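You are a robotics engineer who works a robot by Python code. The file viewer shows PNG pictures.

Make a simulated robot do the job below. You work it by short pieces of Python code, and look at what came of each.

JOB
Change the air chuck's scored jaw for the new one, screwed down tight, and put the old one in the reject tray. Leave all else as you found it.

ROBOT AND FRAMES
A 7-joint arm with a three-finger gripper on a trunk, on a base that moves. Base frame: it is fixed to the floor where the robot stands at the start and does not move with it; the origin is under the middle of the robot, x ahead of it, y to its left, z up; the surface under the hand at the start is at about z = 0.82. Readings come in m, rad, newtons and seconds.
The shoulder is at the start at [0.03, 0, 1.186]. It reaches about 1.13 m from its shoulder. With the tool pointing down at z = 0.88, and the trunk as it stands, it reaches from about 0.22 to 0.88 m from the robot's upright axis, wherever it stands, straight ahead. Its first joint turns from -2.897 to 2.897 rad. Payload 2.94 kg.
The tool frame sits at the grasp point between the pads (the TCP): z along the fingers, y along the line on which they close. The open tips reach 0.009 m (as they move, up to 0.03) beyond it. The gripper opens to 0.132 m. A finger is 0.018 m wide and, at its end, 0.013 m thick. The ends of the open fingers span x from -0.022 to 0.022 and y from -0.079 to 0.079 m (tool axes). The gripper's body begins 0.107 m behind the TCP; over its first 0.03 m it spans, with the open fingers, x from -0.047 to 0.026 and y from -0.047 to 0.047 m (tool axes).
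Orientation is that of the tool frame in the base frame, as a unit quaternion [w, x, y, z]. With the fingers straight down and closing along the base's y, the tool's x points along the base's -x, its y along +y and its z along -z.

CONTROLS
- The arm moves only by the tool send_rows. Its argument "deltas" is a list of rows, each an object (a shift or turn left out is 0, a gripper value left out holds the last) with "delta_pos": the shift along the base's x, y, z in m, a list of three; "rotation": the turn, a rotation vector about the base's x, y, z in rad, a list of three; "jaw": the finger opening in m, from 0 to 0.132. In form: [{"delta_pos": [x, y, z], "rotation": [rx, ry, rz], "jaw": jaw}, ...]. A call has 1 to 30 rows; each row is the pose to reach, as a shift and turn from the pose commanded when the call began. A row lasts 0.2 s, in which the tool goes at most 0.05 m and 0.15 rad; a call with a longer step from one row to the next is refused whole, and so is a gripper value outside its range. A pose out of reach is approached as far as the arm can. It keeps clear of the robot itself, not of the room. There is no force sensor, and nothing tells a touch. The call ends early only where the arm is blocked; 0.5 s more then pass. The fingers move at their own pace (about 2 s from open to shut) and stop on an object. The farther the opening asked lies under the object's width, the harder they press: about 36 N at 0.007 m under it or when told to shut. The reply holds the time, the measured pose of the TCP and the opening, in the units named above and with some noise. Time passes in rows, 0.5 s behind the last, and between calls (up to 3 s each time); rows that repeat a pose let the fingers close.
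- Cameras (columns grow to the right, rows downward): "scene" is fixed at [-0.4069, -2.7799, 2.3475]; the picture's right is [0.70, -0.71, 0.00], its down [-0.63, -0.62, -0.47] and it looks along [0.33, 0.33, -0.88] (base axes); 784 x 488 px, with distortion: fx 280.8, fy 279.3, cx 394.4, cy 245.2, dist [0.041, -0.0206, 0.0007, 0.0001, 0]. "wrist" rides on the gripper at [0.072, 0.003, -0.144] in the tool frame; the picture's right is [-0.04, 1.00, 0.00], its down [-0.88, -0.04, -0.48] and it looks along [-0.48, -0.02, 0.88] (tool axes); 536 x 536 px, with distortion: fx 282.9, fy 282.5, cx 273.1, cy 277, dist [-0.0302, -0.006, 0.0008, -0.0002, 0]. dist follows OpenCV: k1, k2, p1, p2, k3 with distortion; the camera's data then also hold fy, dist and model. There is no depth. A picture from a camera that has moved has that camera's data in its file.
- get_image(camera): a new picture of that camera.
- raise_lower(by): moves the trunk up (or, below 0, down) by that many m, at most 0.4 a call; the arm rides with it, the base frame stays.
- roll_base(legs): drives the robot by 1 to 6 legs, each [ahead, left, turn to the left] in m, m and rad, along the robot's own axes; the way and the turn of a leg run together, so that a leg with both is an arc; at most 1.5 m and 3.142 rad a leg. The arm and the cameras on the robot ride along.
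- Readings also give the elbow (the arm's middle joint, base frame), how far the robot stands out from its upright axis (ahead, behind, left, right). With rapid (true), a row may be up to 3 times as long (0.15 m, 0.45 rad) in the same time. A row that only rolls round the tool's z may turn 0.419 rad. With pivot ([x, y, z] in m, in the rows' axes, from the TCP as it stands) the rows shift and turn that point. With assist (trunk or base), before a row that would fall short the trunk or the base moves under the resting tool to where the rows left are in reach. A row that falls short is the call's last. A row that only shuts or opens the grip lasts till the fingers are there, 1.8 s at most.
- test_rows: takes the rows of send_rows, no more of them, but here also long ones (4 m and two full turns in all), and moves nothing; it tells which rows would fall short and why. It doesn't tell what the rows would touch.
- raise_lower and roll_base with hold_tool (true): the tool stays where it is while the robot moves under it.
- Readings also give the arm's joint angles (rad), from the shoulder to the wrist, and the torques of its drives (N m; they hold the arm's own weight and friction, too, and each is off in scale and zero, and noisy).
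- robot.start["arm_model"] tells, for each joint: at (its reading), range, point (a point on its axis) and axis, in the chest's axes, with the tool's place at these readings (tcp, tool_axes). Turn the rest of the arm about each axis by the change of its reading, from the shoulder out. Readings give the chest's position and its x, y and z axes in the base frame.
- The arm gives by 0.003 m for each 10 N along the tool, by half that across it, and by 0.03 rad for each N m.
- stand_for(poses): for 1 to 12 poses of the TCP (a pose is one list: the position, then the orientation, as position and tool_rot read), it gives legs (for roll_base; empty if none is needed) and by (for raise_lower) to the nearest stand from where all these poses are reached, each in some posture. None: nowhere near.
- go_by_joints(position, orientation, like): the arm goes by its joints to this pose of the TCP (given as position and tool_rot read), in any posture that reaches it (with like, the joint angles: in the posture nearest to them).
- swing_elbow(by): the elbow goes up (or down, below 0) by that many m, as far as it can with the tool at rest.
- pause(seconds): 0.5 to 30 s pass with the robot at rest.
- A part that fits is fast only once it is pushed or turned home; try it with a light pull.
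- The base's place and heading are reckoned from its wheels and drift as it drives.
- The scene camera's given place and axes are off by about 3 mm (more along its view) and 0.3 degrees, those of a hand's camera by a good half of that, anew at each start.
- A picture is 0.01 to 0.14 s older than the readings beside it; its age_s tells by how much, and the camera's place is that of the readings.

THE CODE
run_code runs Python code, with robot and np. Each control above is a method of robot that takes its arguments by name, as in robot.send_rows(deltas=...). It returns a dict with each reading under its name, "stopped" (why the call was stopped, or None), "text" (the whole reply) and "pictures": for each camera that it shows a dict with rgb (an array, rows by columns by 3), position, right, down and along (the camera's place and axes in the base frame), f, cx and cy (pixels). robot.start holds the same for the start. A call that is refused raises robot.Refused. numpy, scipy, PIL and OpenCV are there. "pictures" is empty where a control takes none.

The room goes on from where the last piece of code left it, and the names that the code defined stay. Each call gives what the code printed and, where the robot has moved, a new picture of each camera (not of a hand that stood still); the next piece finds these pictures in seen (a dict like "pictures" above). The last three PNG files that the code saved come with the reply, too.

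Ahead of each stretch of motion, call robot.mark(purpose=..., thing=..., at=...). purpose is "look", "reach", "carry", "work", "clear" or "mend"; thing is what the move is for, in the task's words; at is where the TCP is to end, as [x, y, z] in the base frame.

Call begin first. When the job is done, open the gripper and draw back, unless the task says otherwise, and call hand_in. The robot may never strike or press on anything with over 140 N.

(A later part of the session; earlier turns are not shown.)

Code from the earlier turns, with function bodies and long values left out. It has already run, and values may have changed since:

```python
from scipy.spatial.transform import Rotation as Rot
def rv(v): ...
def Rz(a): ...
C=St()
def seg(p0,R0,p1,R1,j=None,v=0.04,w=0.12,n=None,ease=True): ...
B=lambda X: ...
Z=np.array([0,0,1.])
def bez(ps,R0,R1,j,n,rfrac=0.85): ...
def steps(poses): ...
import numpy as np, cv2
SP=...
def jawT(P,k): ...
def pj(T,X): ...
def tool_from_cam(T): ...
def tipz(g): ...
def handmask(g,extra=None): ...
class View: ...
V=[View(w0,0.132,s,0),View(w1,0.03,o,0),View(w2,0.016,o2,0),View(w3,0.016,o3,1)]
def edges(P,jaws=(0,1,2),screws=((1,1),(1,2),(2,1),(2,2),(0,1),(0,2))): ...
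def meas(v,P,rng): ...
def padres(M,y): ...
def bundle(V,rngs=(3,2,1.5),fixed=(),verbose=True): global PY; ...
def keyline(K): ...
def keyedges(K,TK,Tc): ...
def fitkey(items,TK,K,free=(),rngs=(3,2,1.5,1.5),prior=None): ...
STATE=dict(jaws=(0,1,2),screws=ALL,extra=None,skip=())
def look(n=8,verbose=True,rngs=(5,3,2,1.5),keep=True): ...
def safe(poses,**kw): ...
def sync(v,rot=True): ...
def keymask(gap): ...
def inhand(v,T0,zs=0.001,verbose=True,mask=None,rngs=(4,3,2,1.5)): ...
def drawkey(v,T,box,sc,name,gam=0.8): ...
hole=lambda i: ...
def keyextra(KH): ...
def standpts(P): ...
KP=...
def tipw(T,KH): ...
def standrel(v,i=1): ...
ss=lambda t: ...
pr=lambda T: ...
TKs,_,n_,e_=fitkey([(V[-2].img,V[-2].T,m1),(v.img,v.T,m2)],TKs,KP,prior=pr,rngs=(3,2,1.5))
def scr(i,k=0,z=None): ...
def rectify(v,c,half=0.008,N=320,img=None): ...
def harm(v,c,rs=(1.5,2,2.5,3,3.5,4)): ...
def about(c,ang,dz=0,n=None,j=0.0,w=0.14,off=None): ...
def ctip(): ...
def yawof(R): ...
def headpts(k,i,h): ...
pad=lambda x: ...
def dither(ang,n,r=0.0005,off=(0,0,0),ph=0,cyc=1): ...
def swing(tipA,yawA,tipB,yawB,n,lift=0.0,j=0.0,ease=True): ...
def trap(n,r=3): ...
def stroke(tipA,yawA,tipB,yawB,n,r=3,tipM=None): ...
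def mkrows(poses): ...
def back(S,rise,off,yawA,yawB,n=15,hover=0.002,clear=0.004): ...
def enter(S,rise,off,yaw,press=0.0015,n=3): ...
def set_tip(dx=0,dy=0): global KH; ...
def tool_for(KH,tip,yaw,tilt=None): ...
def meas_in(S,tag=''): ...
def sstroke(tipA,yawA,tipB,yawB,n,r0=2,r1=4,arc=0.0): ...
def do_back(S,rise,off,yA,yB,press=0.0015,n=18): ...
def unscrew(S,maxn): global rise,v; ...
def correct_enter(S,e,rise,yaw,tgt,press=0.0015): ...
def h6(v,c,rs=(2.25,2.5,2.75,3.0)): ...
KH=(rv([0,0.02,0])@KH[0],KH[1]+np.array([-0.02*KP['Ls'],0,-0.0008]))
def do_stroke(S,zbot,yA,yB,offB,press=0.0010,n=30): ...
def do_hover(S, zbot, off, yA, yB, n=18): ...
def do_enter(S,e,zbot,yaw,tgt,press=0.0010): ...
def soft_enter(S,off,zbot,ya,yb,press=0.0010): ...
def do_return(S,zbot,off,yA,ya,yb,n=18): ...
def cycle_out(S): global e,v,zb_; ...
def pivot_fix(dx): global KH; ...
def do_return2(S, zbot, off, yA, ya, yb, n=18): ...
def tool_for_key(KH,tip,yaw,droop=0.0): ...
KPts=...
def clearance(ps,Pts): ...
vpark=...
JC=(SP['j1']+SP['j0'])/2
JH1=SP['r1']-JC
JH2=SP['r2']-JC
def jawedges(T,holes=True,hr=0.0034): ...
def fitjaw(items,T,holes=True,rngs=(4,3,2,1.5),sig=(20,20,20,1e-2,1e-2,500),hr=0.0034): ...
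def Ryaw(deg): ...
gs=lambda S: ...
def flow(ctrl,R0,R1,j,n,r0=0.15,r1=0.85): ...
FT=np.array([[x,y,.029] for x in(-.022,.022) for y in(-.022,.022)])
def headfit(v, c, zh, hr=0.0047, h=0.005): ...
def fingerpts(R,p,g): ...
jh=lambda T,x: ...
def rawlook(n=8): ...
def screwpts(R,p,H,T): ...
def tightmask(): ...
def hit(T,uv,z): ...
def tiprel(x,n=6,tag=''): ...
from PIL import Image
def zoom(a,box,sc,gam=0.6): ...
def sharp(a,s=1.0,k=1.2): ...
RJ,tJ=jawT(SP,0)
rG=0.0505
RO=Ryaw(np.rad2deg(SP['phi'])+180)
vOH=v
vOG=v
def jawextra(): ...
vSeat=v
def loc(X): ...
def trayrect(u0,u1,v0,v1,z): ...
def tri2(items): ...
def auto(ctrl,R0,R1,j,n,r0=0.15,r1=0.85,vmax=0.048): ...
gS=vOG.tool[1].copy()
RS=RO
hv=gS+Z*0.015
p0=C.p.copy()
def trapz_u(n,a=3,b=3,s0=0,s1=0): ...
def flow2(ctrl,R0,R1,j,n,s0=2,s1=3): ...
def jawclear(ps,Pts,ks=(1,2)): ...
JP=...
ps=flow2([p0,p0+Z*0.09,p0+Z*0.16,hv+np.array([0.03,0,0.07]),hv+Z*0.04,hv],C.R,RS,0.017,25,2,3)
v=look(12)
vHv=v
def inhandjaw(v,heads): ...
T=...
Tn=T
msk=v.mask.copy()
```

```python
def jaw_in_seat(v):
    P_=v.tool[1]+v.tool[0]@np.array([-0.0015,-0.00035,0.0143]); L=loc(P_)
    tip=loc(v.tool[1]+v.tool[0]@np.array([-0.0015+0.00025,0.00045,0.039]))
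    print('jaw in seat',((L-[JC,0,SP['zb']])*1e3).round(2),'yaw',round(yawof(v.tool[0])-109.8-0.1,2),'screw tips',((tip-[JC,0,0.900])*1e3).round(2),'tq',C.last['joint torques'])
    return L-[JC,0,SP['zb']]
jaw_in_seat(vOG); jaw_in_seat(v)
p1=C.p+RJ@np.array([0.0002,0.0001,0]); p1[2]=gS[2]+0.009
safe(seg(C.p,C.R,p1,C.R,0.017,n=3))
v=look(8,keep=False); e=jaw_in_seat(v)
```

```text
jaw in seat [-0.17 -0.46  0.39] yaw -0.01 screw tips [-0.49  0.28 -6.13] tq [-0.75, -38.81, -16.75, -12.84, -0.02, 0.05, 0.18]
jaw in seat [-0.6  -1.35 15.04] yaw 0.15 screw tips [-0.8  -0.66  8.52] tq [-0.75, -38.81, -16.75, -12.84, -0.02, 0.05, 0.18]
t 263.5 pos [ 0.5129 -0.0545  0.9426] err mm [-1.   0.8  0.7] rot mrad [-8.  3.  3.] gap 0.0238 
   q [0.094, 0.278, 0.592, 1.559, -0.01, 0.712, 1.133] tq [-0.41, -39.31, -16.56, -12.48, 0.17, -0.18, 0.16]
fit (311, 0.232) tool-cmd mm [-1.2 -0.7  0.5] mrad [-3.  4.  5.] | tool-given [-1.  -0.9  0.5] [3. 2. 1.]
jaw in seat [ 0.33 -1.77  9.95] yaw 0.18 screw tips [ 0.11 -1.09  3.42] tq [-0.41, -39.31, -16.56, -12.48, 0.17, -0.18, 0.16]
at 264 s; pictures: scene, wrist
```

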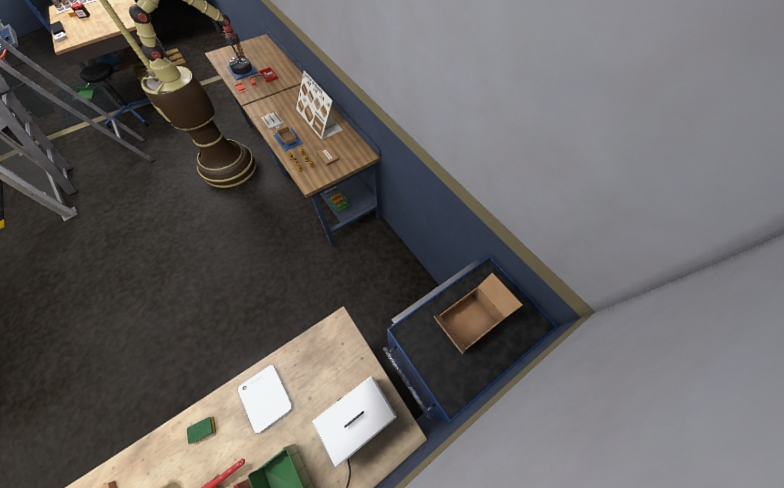

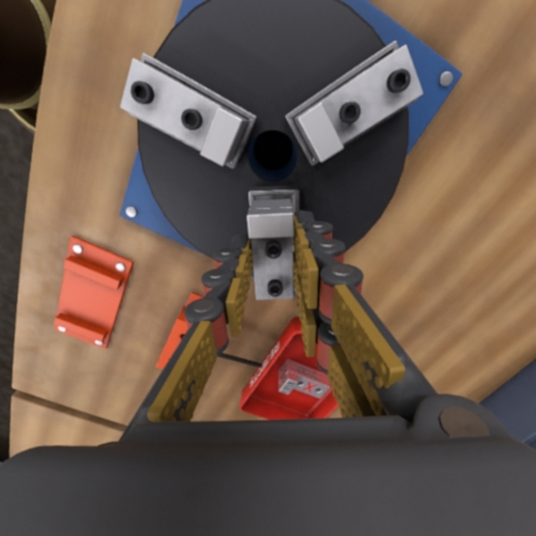

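```python
p1=C.p+RJ@np.array([-0.0002,0.0012,0])
R1=Rz(np.deg2rad(-0.15))@C.R
safe([(p1-Z*0.0005,R1,0.017),(p1-Z*0.002,R1,0.017),(p1-Z*0.004,R1,0.017),(p1-Z*0.005,R1,0.017)])
v=look(8,keep=False); e=jaw_in_seat(v)
Image.fromarray(np.hstack([zoom(x.w['rgbf'],(220,170,325,315),7,0.9) for x in (vHv,v)])).save('z.png')
```

```text
t 264.6 pos [ 0.5141 -0.0535  0.9372] err mm [-0.8  1.2  0.3] rot mrad [-8.  3.  5.] gap 0.0238 
   q [0.093, 0.288, 0.593, 1.553, -0.01, 0.703, 1.134] tq [-1.22, -38.85, -16.62, -11.99, 0.02, -0.17, 0.19]
fit (312, 0.222) tool-cmd mm [-1.  -0.7  0.6] mrad [-3.  4.  7.] | tool-given [-1.6 -1.2 -0.6] [3. 4. 1.]
jaw in seat [ 0.24 -0.37  5.03] yaw 0.13 screw tips [ 0.03  0.32 -1.49] tq [-1.22, -38.85, -16.62, -11.99, 0.02, -0.17, 0.19]
at 265 s; pictures: scene, wrist, z.png
```

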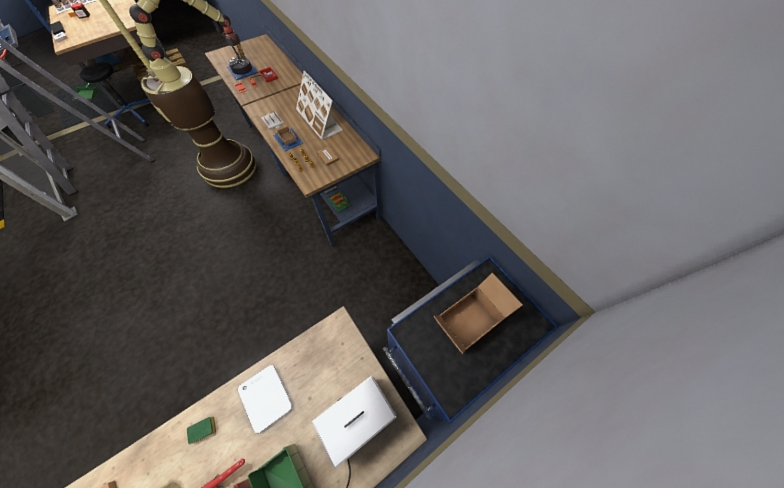

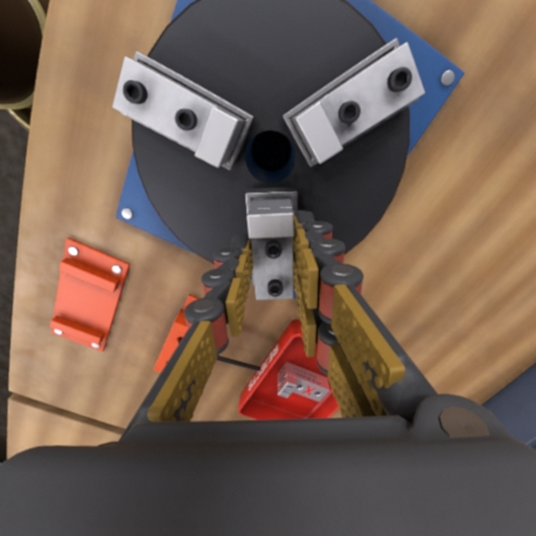

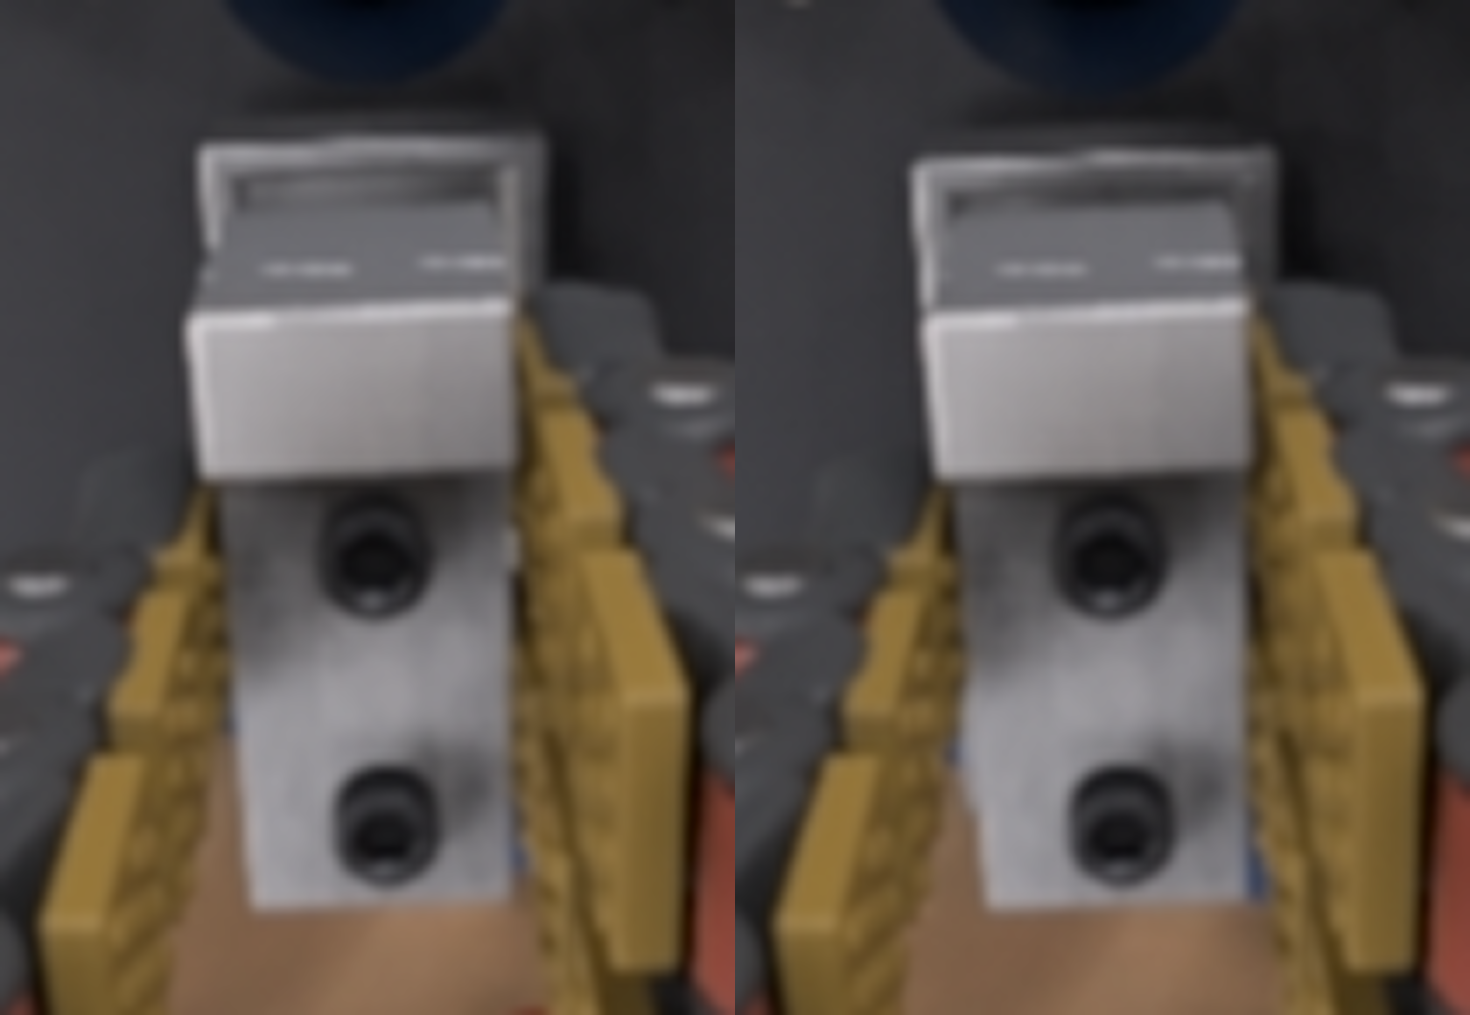

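```python
p1=C.p+RJ@np.array([-0.0002,0.0001,0])
safe([(p1-Z*d,C.R,0.017) for d in (0.0015,0.0035,0.005,0.0059)])
v=look(10,keep=False); e=jaw_in_seat(v)
Image.fromarray(np.hstack([zoom(x.w['rgbf'],(220,170,325,315),7,0.9) for x in (vOG,v)])).save('z.png')
```

```text
t 265.8 pos [ 0.5149 -0.0543  0.9329] err mm [-0.1  0.2  1.9] rot mrad [-7.  5.  7.] gap 0.0238 
   q [0.094, 0.297, 0.597, 1.548, -0.009, 0.696, 1.131] tq [0.06, -37.13, -16.4, -12.49, -0.04, -0.33, 0.2]
fit (309, 0.22) tool-cmd mm [-0.4 -0.9  0.7] mrad [-2.  4.  7.] | tool-given [-1.  -1.9 -0. ] [2. 2. 1.]
jaw in seat [ 0.37  0.27 -0.85] yaw 0.14 screw tips [ 0.13  0.97 -7.37] tq [0.06, -37.13, -16.4, -12.49, -0.04, -0.33, 0.2]
at 266 s; pictures: scene, wrist, z.png
```

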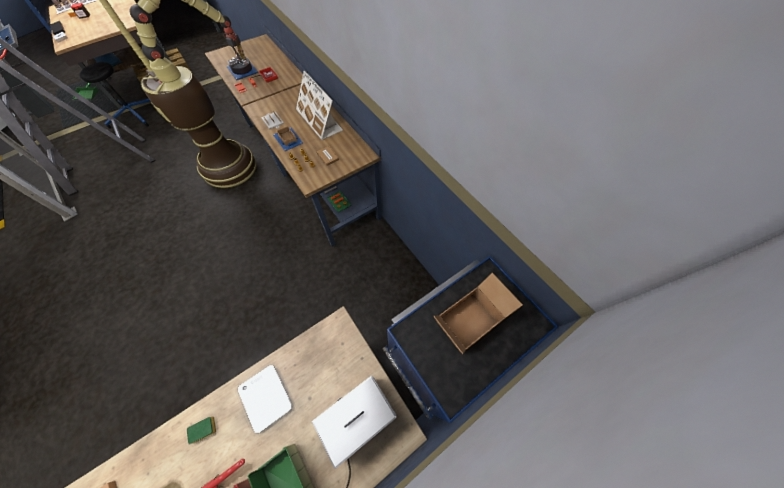

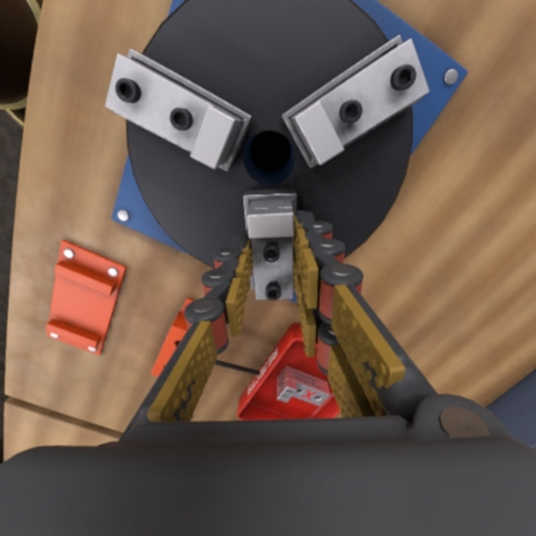

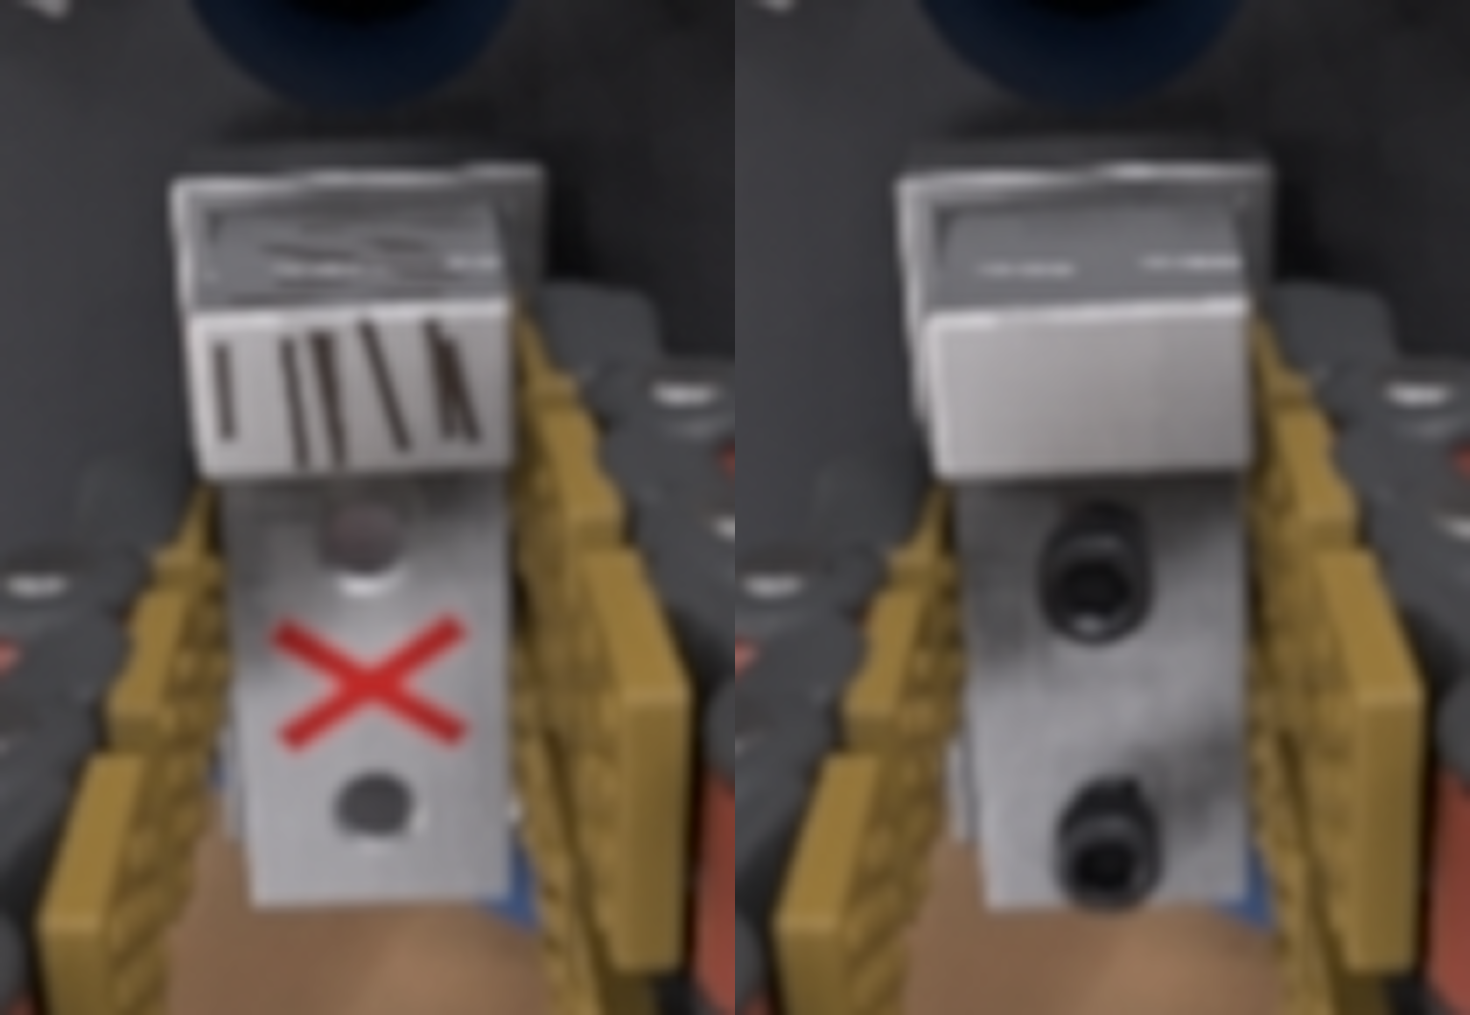

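```python
vNS=v
robot.mark(purpose='clear',thing='new jaw',at=[float(x) for x in C.p+Z*0.04])
safe([(C.p+Z*0.0006,C.R,0.036)])
STATE['jaws']=(0,1,2); STATE['extra']=None
v=look(12,keep=False); vNR=v
v.draw(SP,(220,170,325,315),7,'d.png')
print(TKs[1],B(TKs[1]),TKs[0].round(3),hole(1),B(hole(1)),KH)
its=[(x.img,x.T,x.mask) for x in (vpark,vSeat,vOH)]
T,_,n_,e_=fitkey(its,TKs,KP); print(T[1],B(T[1]),T[0].round(3),n_,e_)
vSeat.draw(SP,(140,230,290,340),7,'k.png',pts=keyedges(KP,T,vSeat.T)[0])
```

```text
t 266.8 pos [ 0.5148 -0.0544  0.9327] err mm [-0.2  0.1  1.1] rot mrad [-7.  5.  7.] gap 0.0366 
   q [0.094, 0.297, 0.597, 1.548, -0.009, 0.696, 1.131] tq [-0.9, -38.9, -16.46, -11.72, -0.01, -0.06, 0.22]
fit (373, 0.227) tool-cmd mm [-0.6 -1.  -0. ] mrad [-2.  3.  6.] | tool-given [-1.1 -1.9  0. ] [ 2. -0. -0.]
[ 0.4618 -0.2139  0.857 ] [ 0.4923 -0.129   0.857 ] [[-0.979  0.184 -0.092]
 [ 0.183  0.983  0.013]
 [ 0.093 -0.004 -0.996]] [ 0.4598 -0.2136  0.8452] [ 0.4903 -0.129   0.8452] (array([[ 0.9989,  0.0012,  0.0463],
       [-0.0001,  0.9997, -0.0251],
       [-0.0463,  0.0251,  0.9986]]), array([ 0.0403, -0.0002,  0.0151]))
[ 0.4615 -0.2164  0.8542] [ 0.4925 -0.1314  0.8542] [[-0.989  0.13  -0.067]
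 [ 0.123  0.987  0.105]
 [ 0.08   0.096 -0.992]] [7, 12, 25] 0.24
at 267 s; pictures: scene, wrist, d.png, k.png
```

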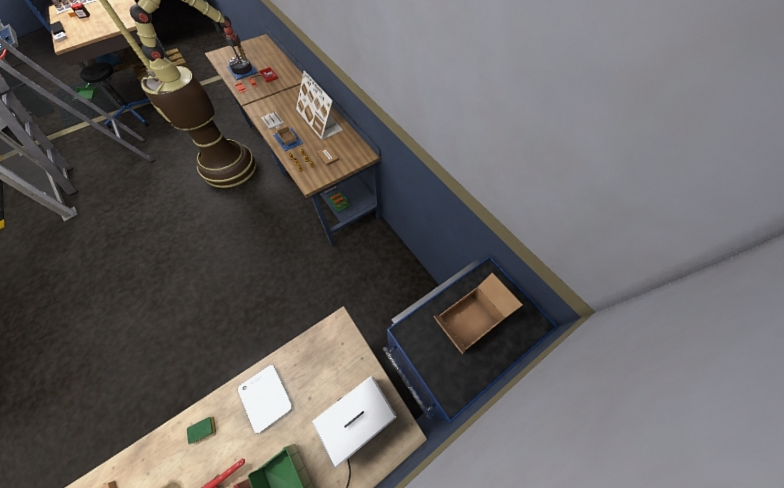

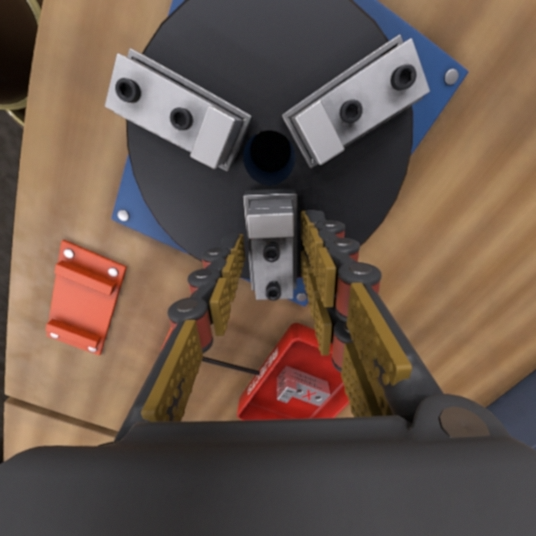

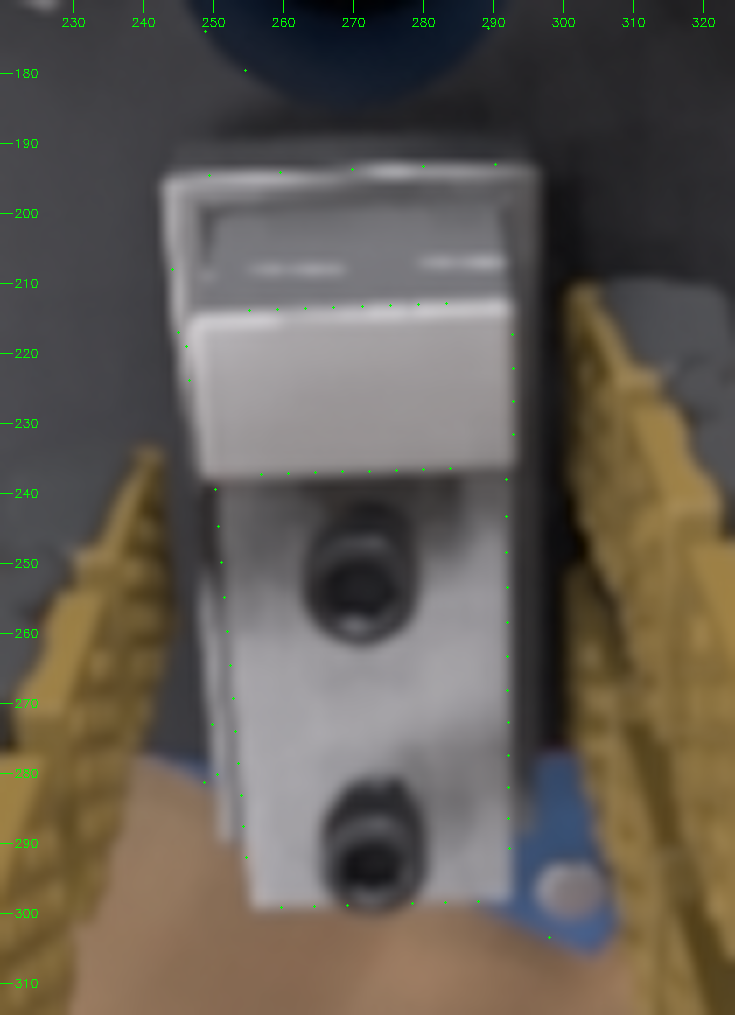

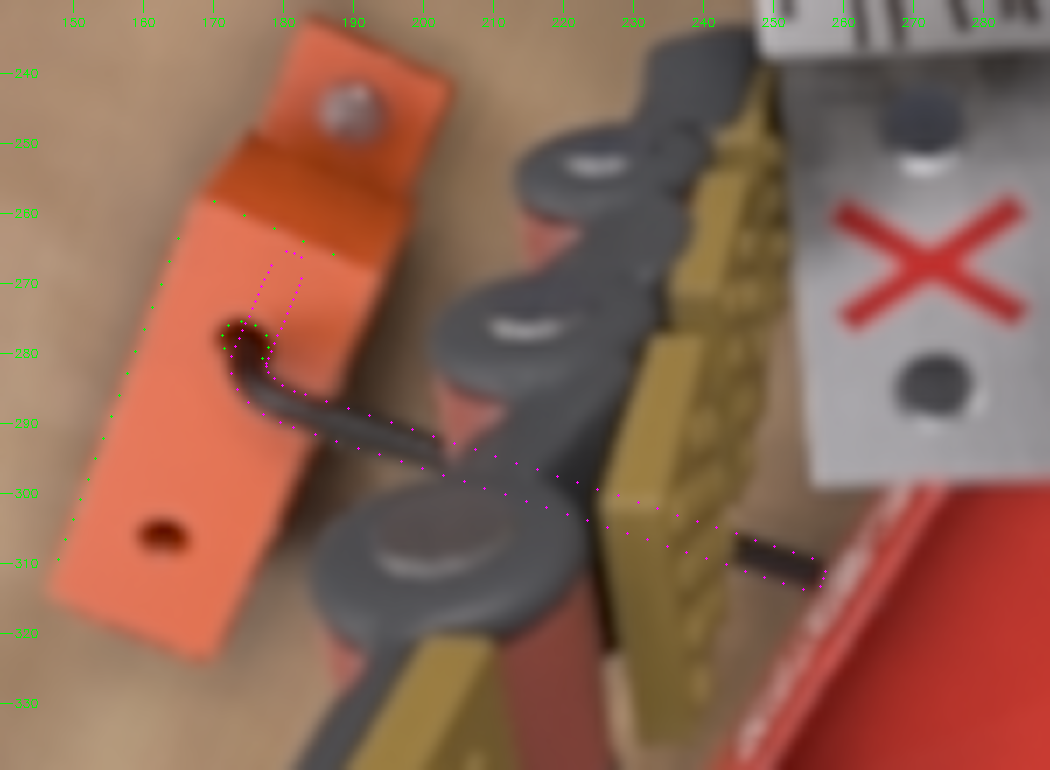

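```python
KHt=np.array([0.040,0,0.017])
Rg_=TKs[0].copy(); gK=TKs[1]-Rg_@KHt; hv=gK-Rg_[:,2]*0.022
p0=C.p.copy()
ps=flow2([p0,p0+Z*0.06,p0+Z*0.065,hv+Z*0.13,hv+Z*0.06,hv],C.R,Rg_,0.036,18,4,2)
ps=[(p,R,0.036 if i<6 else 0.018) for i,(p,R,_) in enumerate(ps)]
print(steps(ps),clearance(ps,FT*[1,1.45,1]),gK)
print([np.round((p-p0)*1e3).tolist() for p,_,_ in ps[:8]])
robot.mark(purpose='reach',thing='hex key',at=[float(x) for x in gK])
safe(ps)
v=look(10); vK=v
T,_,n_,e_=fitkey([(x.img,x.T,x.mask) for x in (vK,vSeat,vOH)],TKs,KP,prior=lambda T:list(((T[1]+T[0][:,2]*(T[1][2]-0.8452)-hole(1))[:2])/0.001)+[(T[1][2]-0.857)/0.001])
print(T[1],B(T[1]),T[0].round(3),n_,e_)
v.draw(SP,(190,110,360,330),5,'d.png',pts=keyedges(KP,T,v.T)[0])
```

```text
(np.float64(0.026122223829382982), np.float64(0.1163109546554456)) [-25, -18, -8, 2, 13, 22, 29, 33, 32, 110, 100, 86, 70, 53, 37, 25, 18, 15] [ 0.5025 -0.2215  0.8702]
[[-0.0, -0.0, 3.0], [-0.0, -0.0, 10.0], [-0.0, -1.0, 19.0], [-0.0, -3.0, 30.0], [-1.0, -8.0, 41.0], [-1.0, -19.0, 50.0], [-2.0, -36.0, 57.0], [-4.0, -58.0, 60.0]]
t 271.3 pos [ 0.5065 -0.2226  0.8934] err mm [ 2.  -0.8  1.3] rot mrad [ 1. -3.  0.] gap 0.0171 
   q [0.372, 0.473, 0.56, 1.398, -0.024, 0.794, -0.171] tq [-0.97, -43.63, -16.63, -11.59, -0.04, 0.18, 0.24]
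fit (125, 0.145) tool-cmd mm [-0.1 -0.2  0.9] mrad [ 2. -5.  1.] | tool-given [ 0.1 -0.2  0.2] [-2. -2.  0.]
[ 0.4615 -0.2145  0.856 ] [ 0.4921 -0.1296  0.856 ] [[-0.988  0.132 -0.078]
 [ 0.129  0.991  0.038]
 [ 0.083  0.027 -0.996]] [54, 15, 25] 0.39
at 271 s; pictures: scene, wrist, d.png
```

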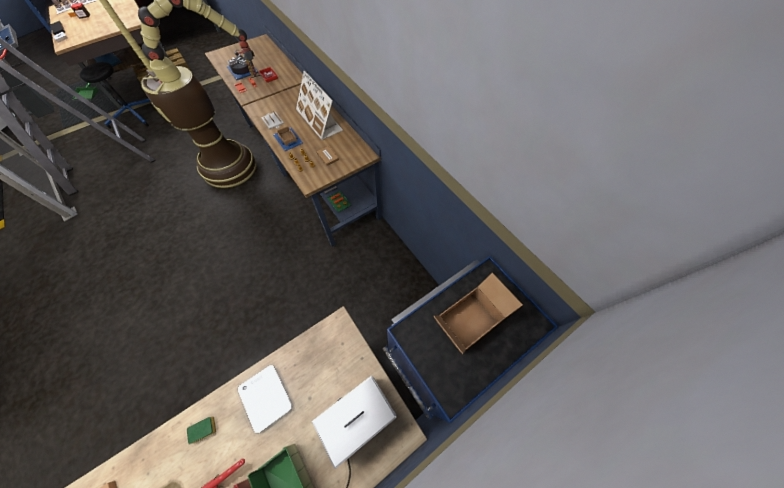

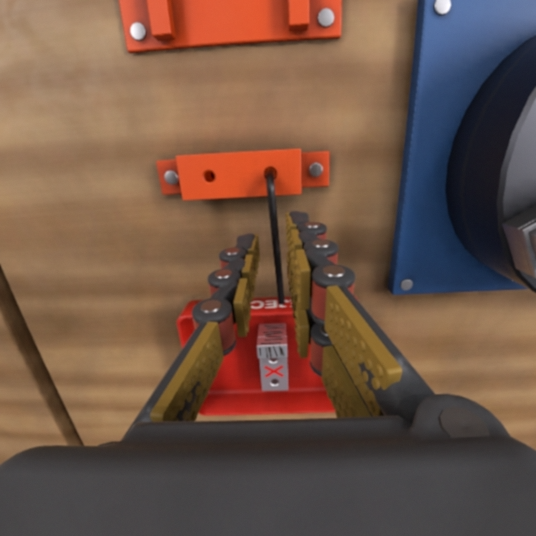

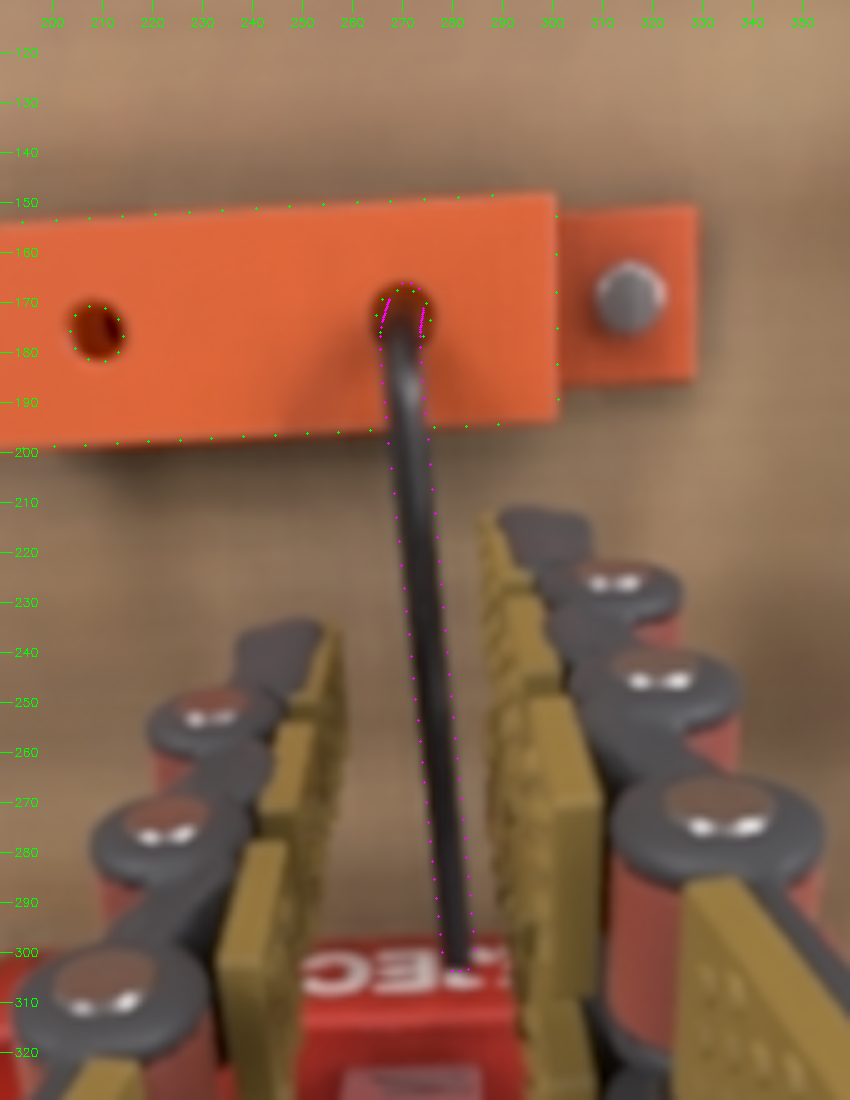

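```python
yk=np.arctan2(T[0][1,0],T[0][0,0]); dr=np.arcsin(T[0][2,0]); print(np.rad2deg(yk),dr)
Rg_=Rz(yk)@np.diag([1.,-1,-1])@rv([0,dr+0.003,0]); print(Rg_.round(3))
TKs2=(Rg_.copy(),T[1].copy()+Z*0.0003)
gK=TKs2[1]-Rg_@KHt-v.ep*0.5
robot.mark(purpose='reach',thing='hex key',at=[float(x) for x in gK])
ps=seg(C.p,C.R,gK,Rg_,0.018,n=5); ps=[(p,R,j) for (p,R,_),j in zip(ps,(0.018,0.018,0.018,0.014,0.011))]
safe(ps)
v=look(8,keep=False); rel=v.tool[0].T@(TKs2[1]-v.tool[1]); print('corner in tool',rel*1e3)
v.draw(SP,(215,130,330,340),5,'d.png',pts=keyedges(KP,TKs2,v.T)[0])
```

```text
172.56741975940633 0.08281639107081325
[[-0.988  0.129 -0.085]
 [ 0.129  0.992  0.011]
 [ 0.086  0.    -0.996]]
t 273.2 pos [ 0.5029 -0.2196  0.8692] err mm [ 0.4  0.1 -0.1] rot mrad [ 2. -4.  5.] gap 0.0107 
   q [0.372, 0.496, 0.578, 1.396, -0.024, 0.747, -0.232] tq [-0.65, -44.34, -16.32, -10.95, 0.05, 0.18, 0.15]
fit (108, 0.095) tool-cmd mm [ 0.2 -0.9 -0.1] mrad [ 5. -4.  6.] | tool-given [ 0.3 -0.1  1.1] [ 1. -2.  0.]
corner in tool [40.4736  0.9927 16.3482]
at 273 s; pictures: scene, wrist, d.png
```

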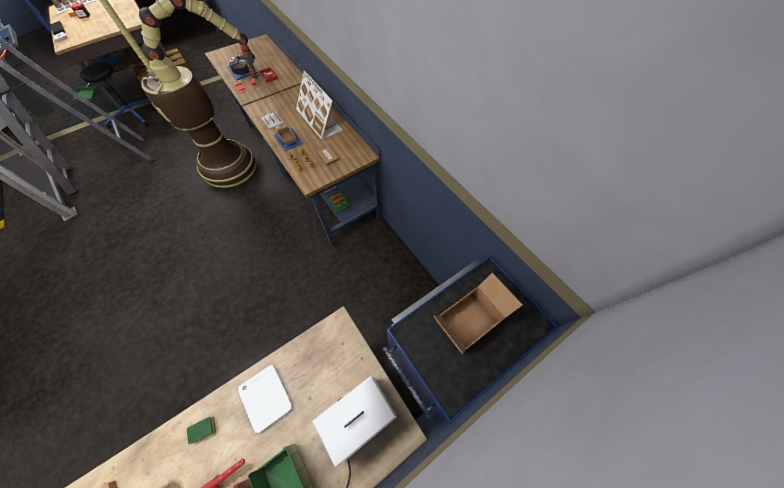

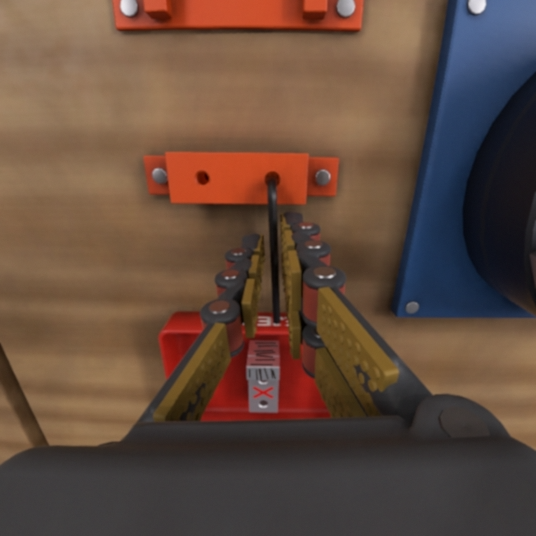

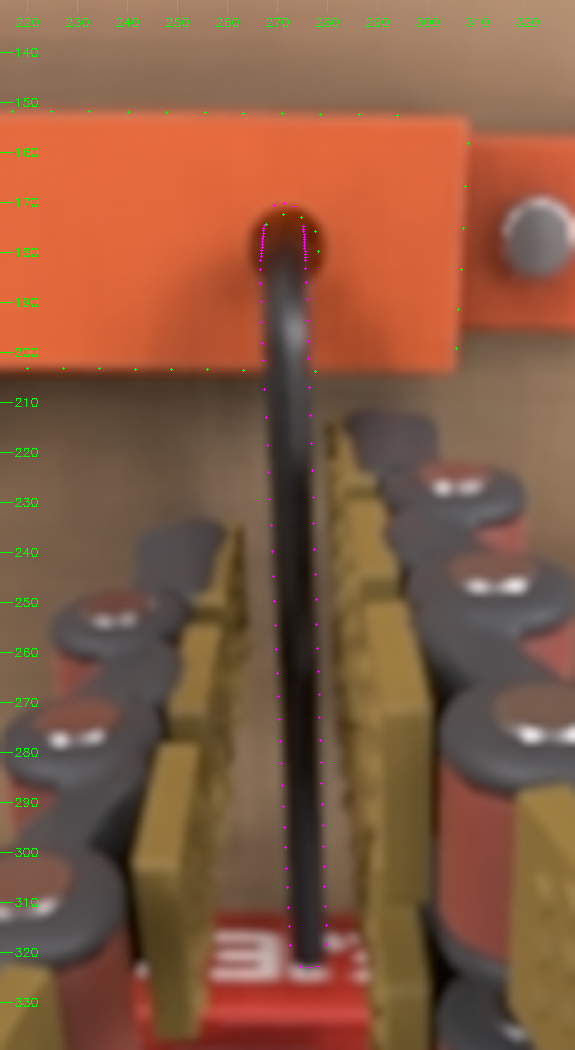

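```python
p1=C.p+C.R@np.array([0.0002,0.0007,-0.0003])
safe([(p1,C.R,0.008),(p1,C.R,0.0)])
KH=(np.eye(3),np.array([0.040,0,0.0167])); STATE['extra']=keyextra(KH)
v=look(10,keep=False); vKG=v
KHg=inhand(v,KH)
print('hole in tool',(v.tool[0].T@(hole(1)-v.tool[1])*1e3).round(2))
drawkey(v,KHg,(235,150,310,335),6,'d.png')
# the two loose heads as seen at release
msk=vNR.mask.copy(); vNR.mask=np.zeros_like(msk)
for i in (1,2):
    for dz in (0.004,0.0055):
        c=headfit(vNR,scr(i),SP['zh']+dz); h=h6(vNR,c-Z*0.0005); print(i,dz,((loc(c)-loc(scr(i)))*1e3).round(2),round(abs(h),1),round(np.rad2deg(np.angle(h))/6%60,1))
vNR.mask=msk
```

```text
t 274.3 pos [ 0.5029 -0.2196  0.8708] err mm [ 0.5 -0.6  1.1] rot mrad [ 5. -2.  5.] gap 0.0044 
   q [0.372, 0.494, 0.578, 1.398, -0.024, 0.749, -0.232] tq [-0.56, -44.6, -16.86, -11.42, -0.05, -0.02, 0.22]
fit (104, 0.096) tool-cmd mm [-0.2 -0.9  0.6] mrad [ 7. -2.  6.] | tool-given [-0.6 -0.6 -0.7] [3. 1. 1.]
key in hand: corner [40.3 -0.2 16.5] short dir [-0.021 -0.044  0.999] long [ 1.    -0.004  0.021] tip [39.6 -1.7 49.4] [38] 0.85
hole in tool [40.56  0.84 28.61]
1 0.004 [ 0.04 -0.12  4.  ] 2.6 7.2
1 0.0055 [-0.67 -0.06  5.5 ] 2.6 7.0
2 0.004 [-0.03 -0.11  4.  ] 0.4 40.8
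2 0.0055 [-0.93 -0.07  5.5 ] 0.5 41.4
at 274 s; pictures: scene, wrist, d.png
```

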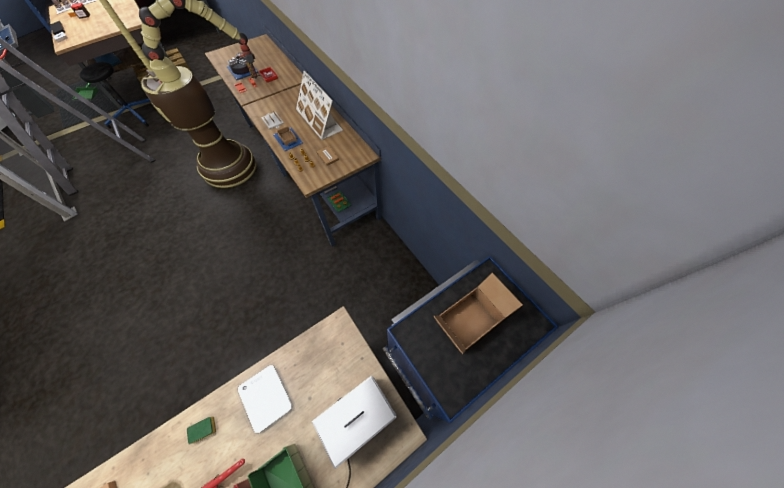

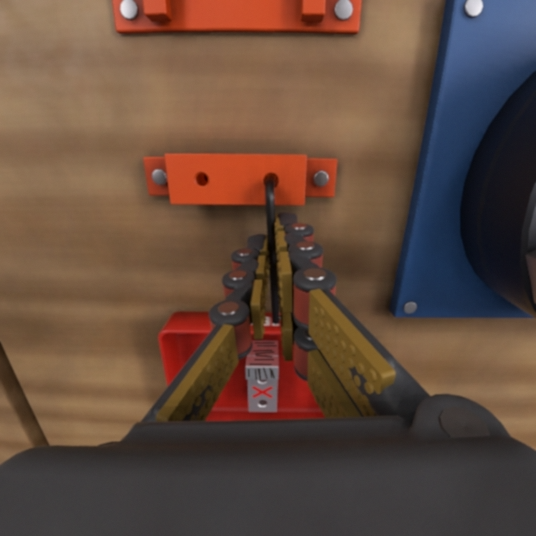

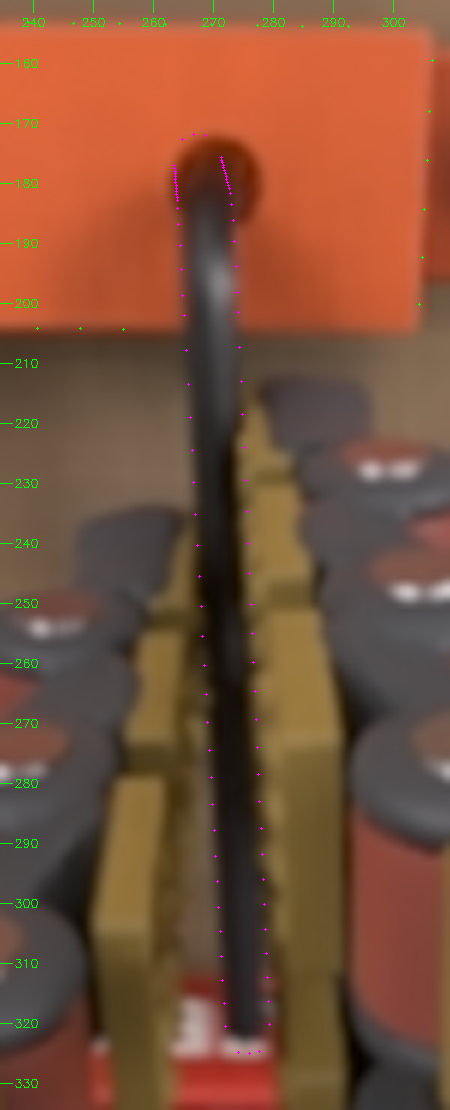

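```python
def tip_path(ctrl,R0,R1,n,s0,s1,j=0.0):
    tl_=KH[1]+KH[0][:,2]*KP['Ls']
    return [(p-R@tl_,R,j) for p,R,_ in flow2(ctrl,R0,R1,j,n,s0,s1)]
S=scr(1); t0=ctip(); up0=-C.R[:,2]
R1=Ryaw(325); tH=S+Z*0.011+R1[:,1]*0.011
ps=tip_path([t0,t0+up0*0.05,t0+up0*0.10,t0+Z*0.165,tH+Z*0.035+R1[:,1]*0.03,tH+Z*0.012+R1[:,1]*0.01,tH],C.R,R1,30,6,2)
print(steps(ps),KPts.round(3).tolist()); print(clearance(ps,KPts))
print([np.round(C.R.T@(p+R@(KH[1]+Z*KP['Ls'])-t0)*1e3,1).tolist() for p,R,_ in ps[:9]])
# phase convention: the first tight screws, which took the key at 51-61 deg
for i in (1,2):
    hs=[h6(x,scr(i)-Z*0.0005) for x in V[:12] if np.isfinite(x.T[1]).all() and np.linalg.norm(x.T[1]-scr(i))<0.23]
    print(i,[(round(abs(h),1),round(np.rad2deg(np.angle(h))/6%60)) for h in hs])
```

```text
(np.float64(0.01762948634691359), np.float64(0.14004747349993396)) [[0.042, -0.001, 0.048], [-0.051, -0.0, 0.019], [-0.022, -0.016, 0.028], [-0.022, 0.016, 0.028], [0.022, -0.016, 0.028], [0.022, 0.016, 0.028]]
[-20, -17, -12, -6, 2, 11, 21, 32, 44, 56, 69, 80, 91, 99, 39, 44, 46, 47, 47, 27, 24, 21, 17, 14, 11, 9, 7, 6, 6, 5]
[[0.0, 0.0, -1.0], [0.0, 0.0, -3.8], [0.0, 0.0, -8.4], [0.0, 0.0, -14.6], [0.1, 0.1, -22.3], [0.2, 0.2, -31.3], [0.5, 0.6, -41.6], [0.8, 1.4, -52.9], [1.3, 3.0, -64.8]]
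1 [(np.float64(0.7), 3), (np.float64(0.0), 30), (np.float64(0.0), 30)]
2 [(np.float64(1.3), 4), (np.float64(0.0), 30), (np.float64(0.0), 30)]
at 274 s; pictures: none, as the robot has not moved
```

```python
ps=tip_path([t0,t0+up0*0.05,t0+up0*0.10,t0+Z*0.165,tH+Z*0.035+R1[:,1]*0.03,tH+Z*0.012+R1[:,1]*0.01,tH],C.R,R1,28,4,1)
print(steps(ps),clearance(ps,KPts))
print([round(yawof(R),1) for _,R,_ in ps[:9]],[np.round(C.R.T@(p+R@(KH[1]+Z*KP['Ls'])-t0)*1e3,1).tolist() for p,R,_ in ps[:7]])
robot.mark(purpose='carry',thing='hex key',at=[float(x) for x in tool_for(KH,S+Z*0.0004,np.deg2rad(325))[0]])
safe(ps)
v=look(24); vA=v
KHa=inhand(v,KH)
drawkey(v,KHa,(225,130,305,230),10,'d.png')
```

```text
(np.float64(0.018136055861643036), np.float64(0.13304509982493712)) [-19, -16, -11, -4, 5, 15, 26, 39, 52, 65, 78, 89, 99, 39, 43, 46, 47, 46, 26, 23, 19, 15, 12, 10, 8, 6, 6, 5]
[np.float64(172.6), np.float64(172.6), np.float64(172.6), np.float64(172.6), np.float64(174.5), np.float64(178.3), np.float64(184.0), np.float64(191.7), np.float64(199.3)] [[0.0, 0.0, -1.1], [0.0, 0.0, -4.4], [0.0, 0.0, -9.6], [0.0, 0.0, -16.7], [0.1, 0.1, -25.4], [0.3, 0.3, -35.6], [0.6, 0.9, -47.1]]
t 280.8 pos [ 0.4727 -0.037   0.9829] err mm [-0.6  0.2 -0.9] rot mrad [1. 4. 5.] gap 0.0044 
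   q [0.072, 0.148, 0.578, 1.677, 0.003, 0.74, -2.613] tq [-0.5, -33.08, -15.84, -12.52, 0.02, 0.02, 0.17]
fit (402, 0.158) tool-cmd mm [-0.2 -1.  -0.4] mrad [2. 5. 5.] | tool-given [-0.5  0.8 -0.5] [1. 1. 2.]
key in hand: corner [38.5 -0.5 17.4] short dir [0.024 0.03  0.999] long [ 1.    -0.005 -0.024] tip [39.3  0.4 50.2] [37] 0.69
at 281 s; pictures: scene, wrist, d.png
```

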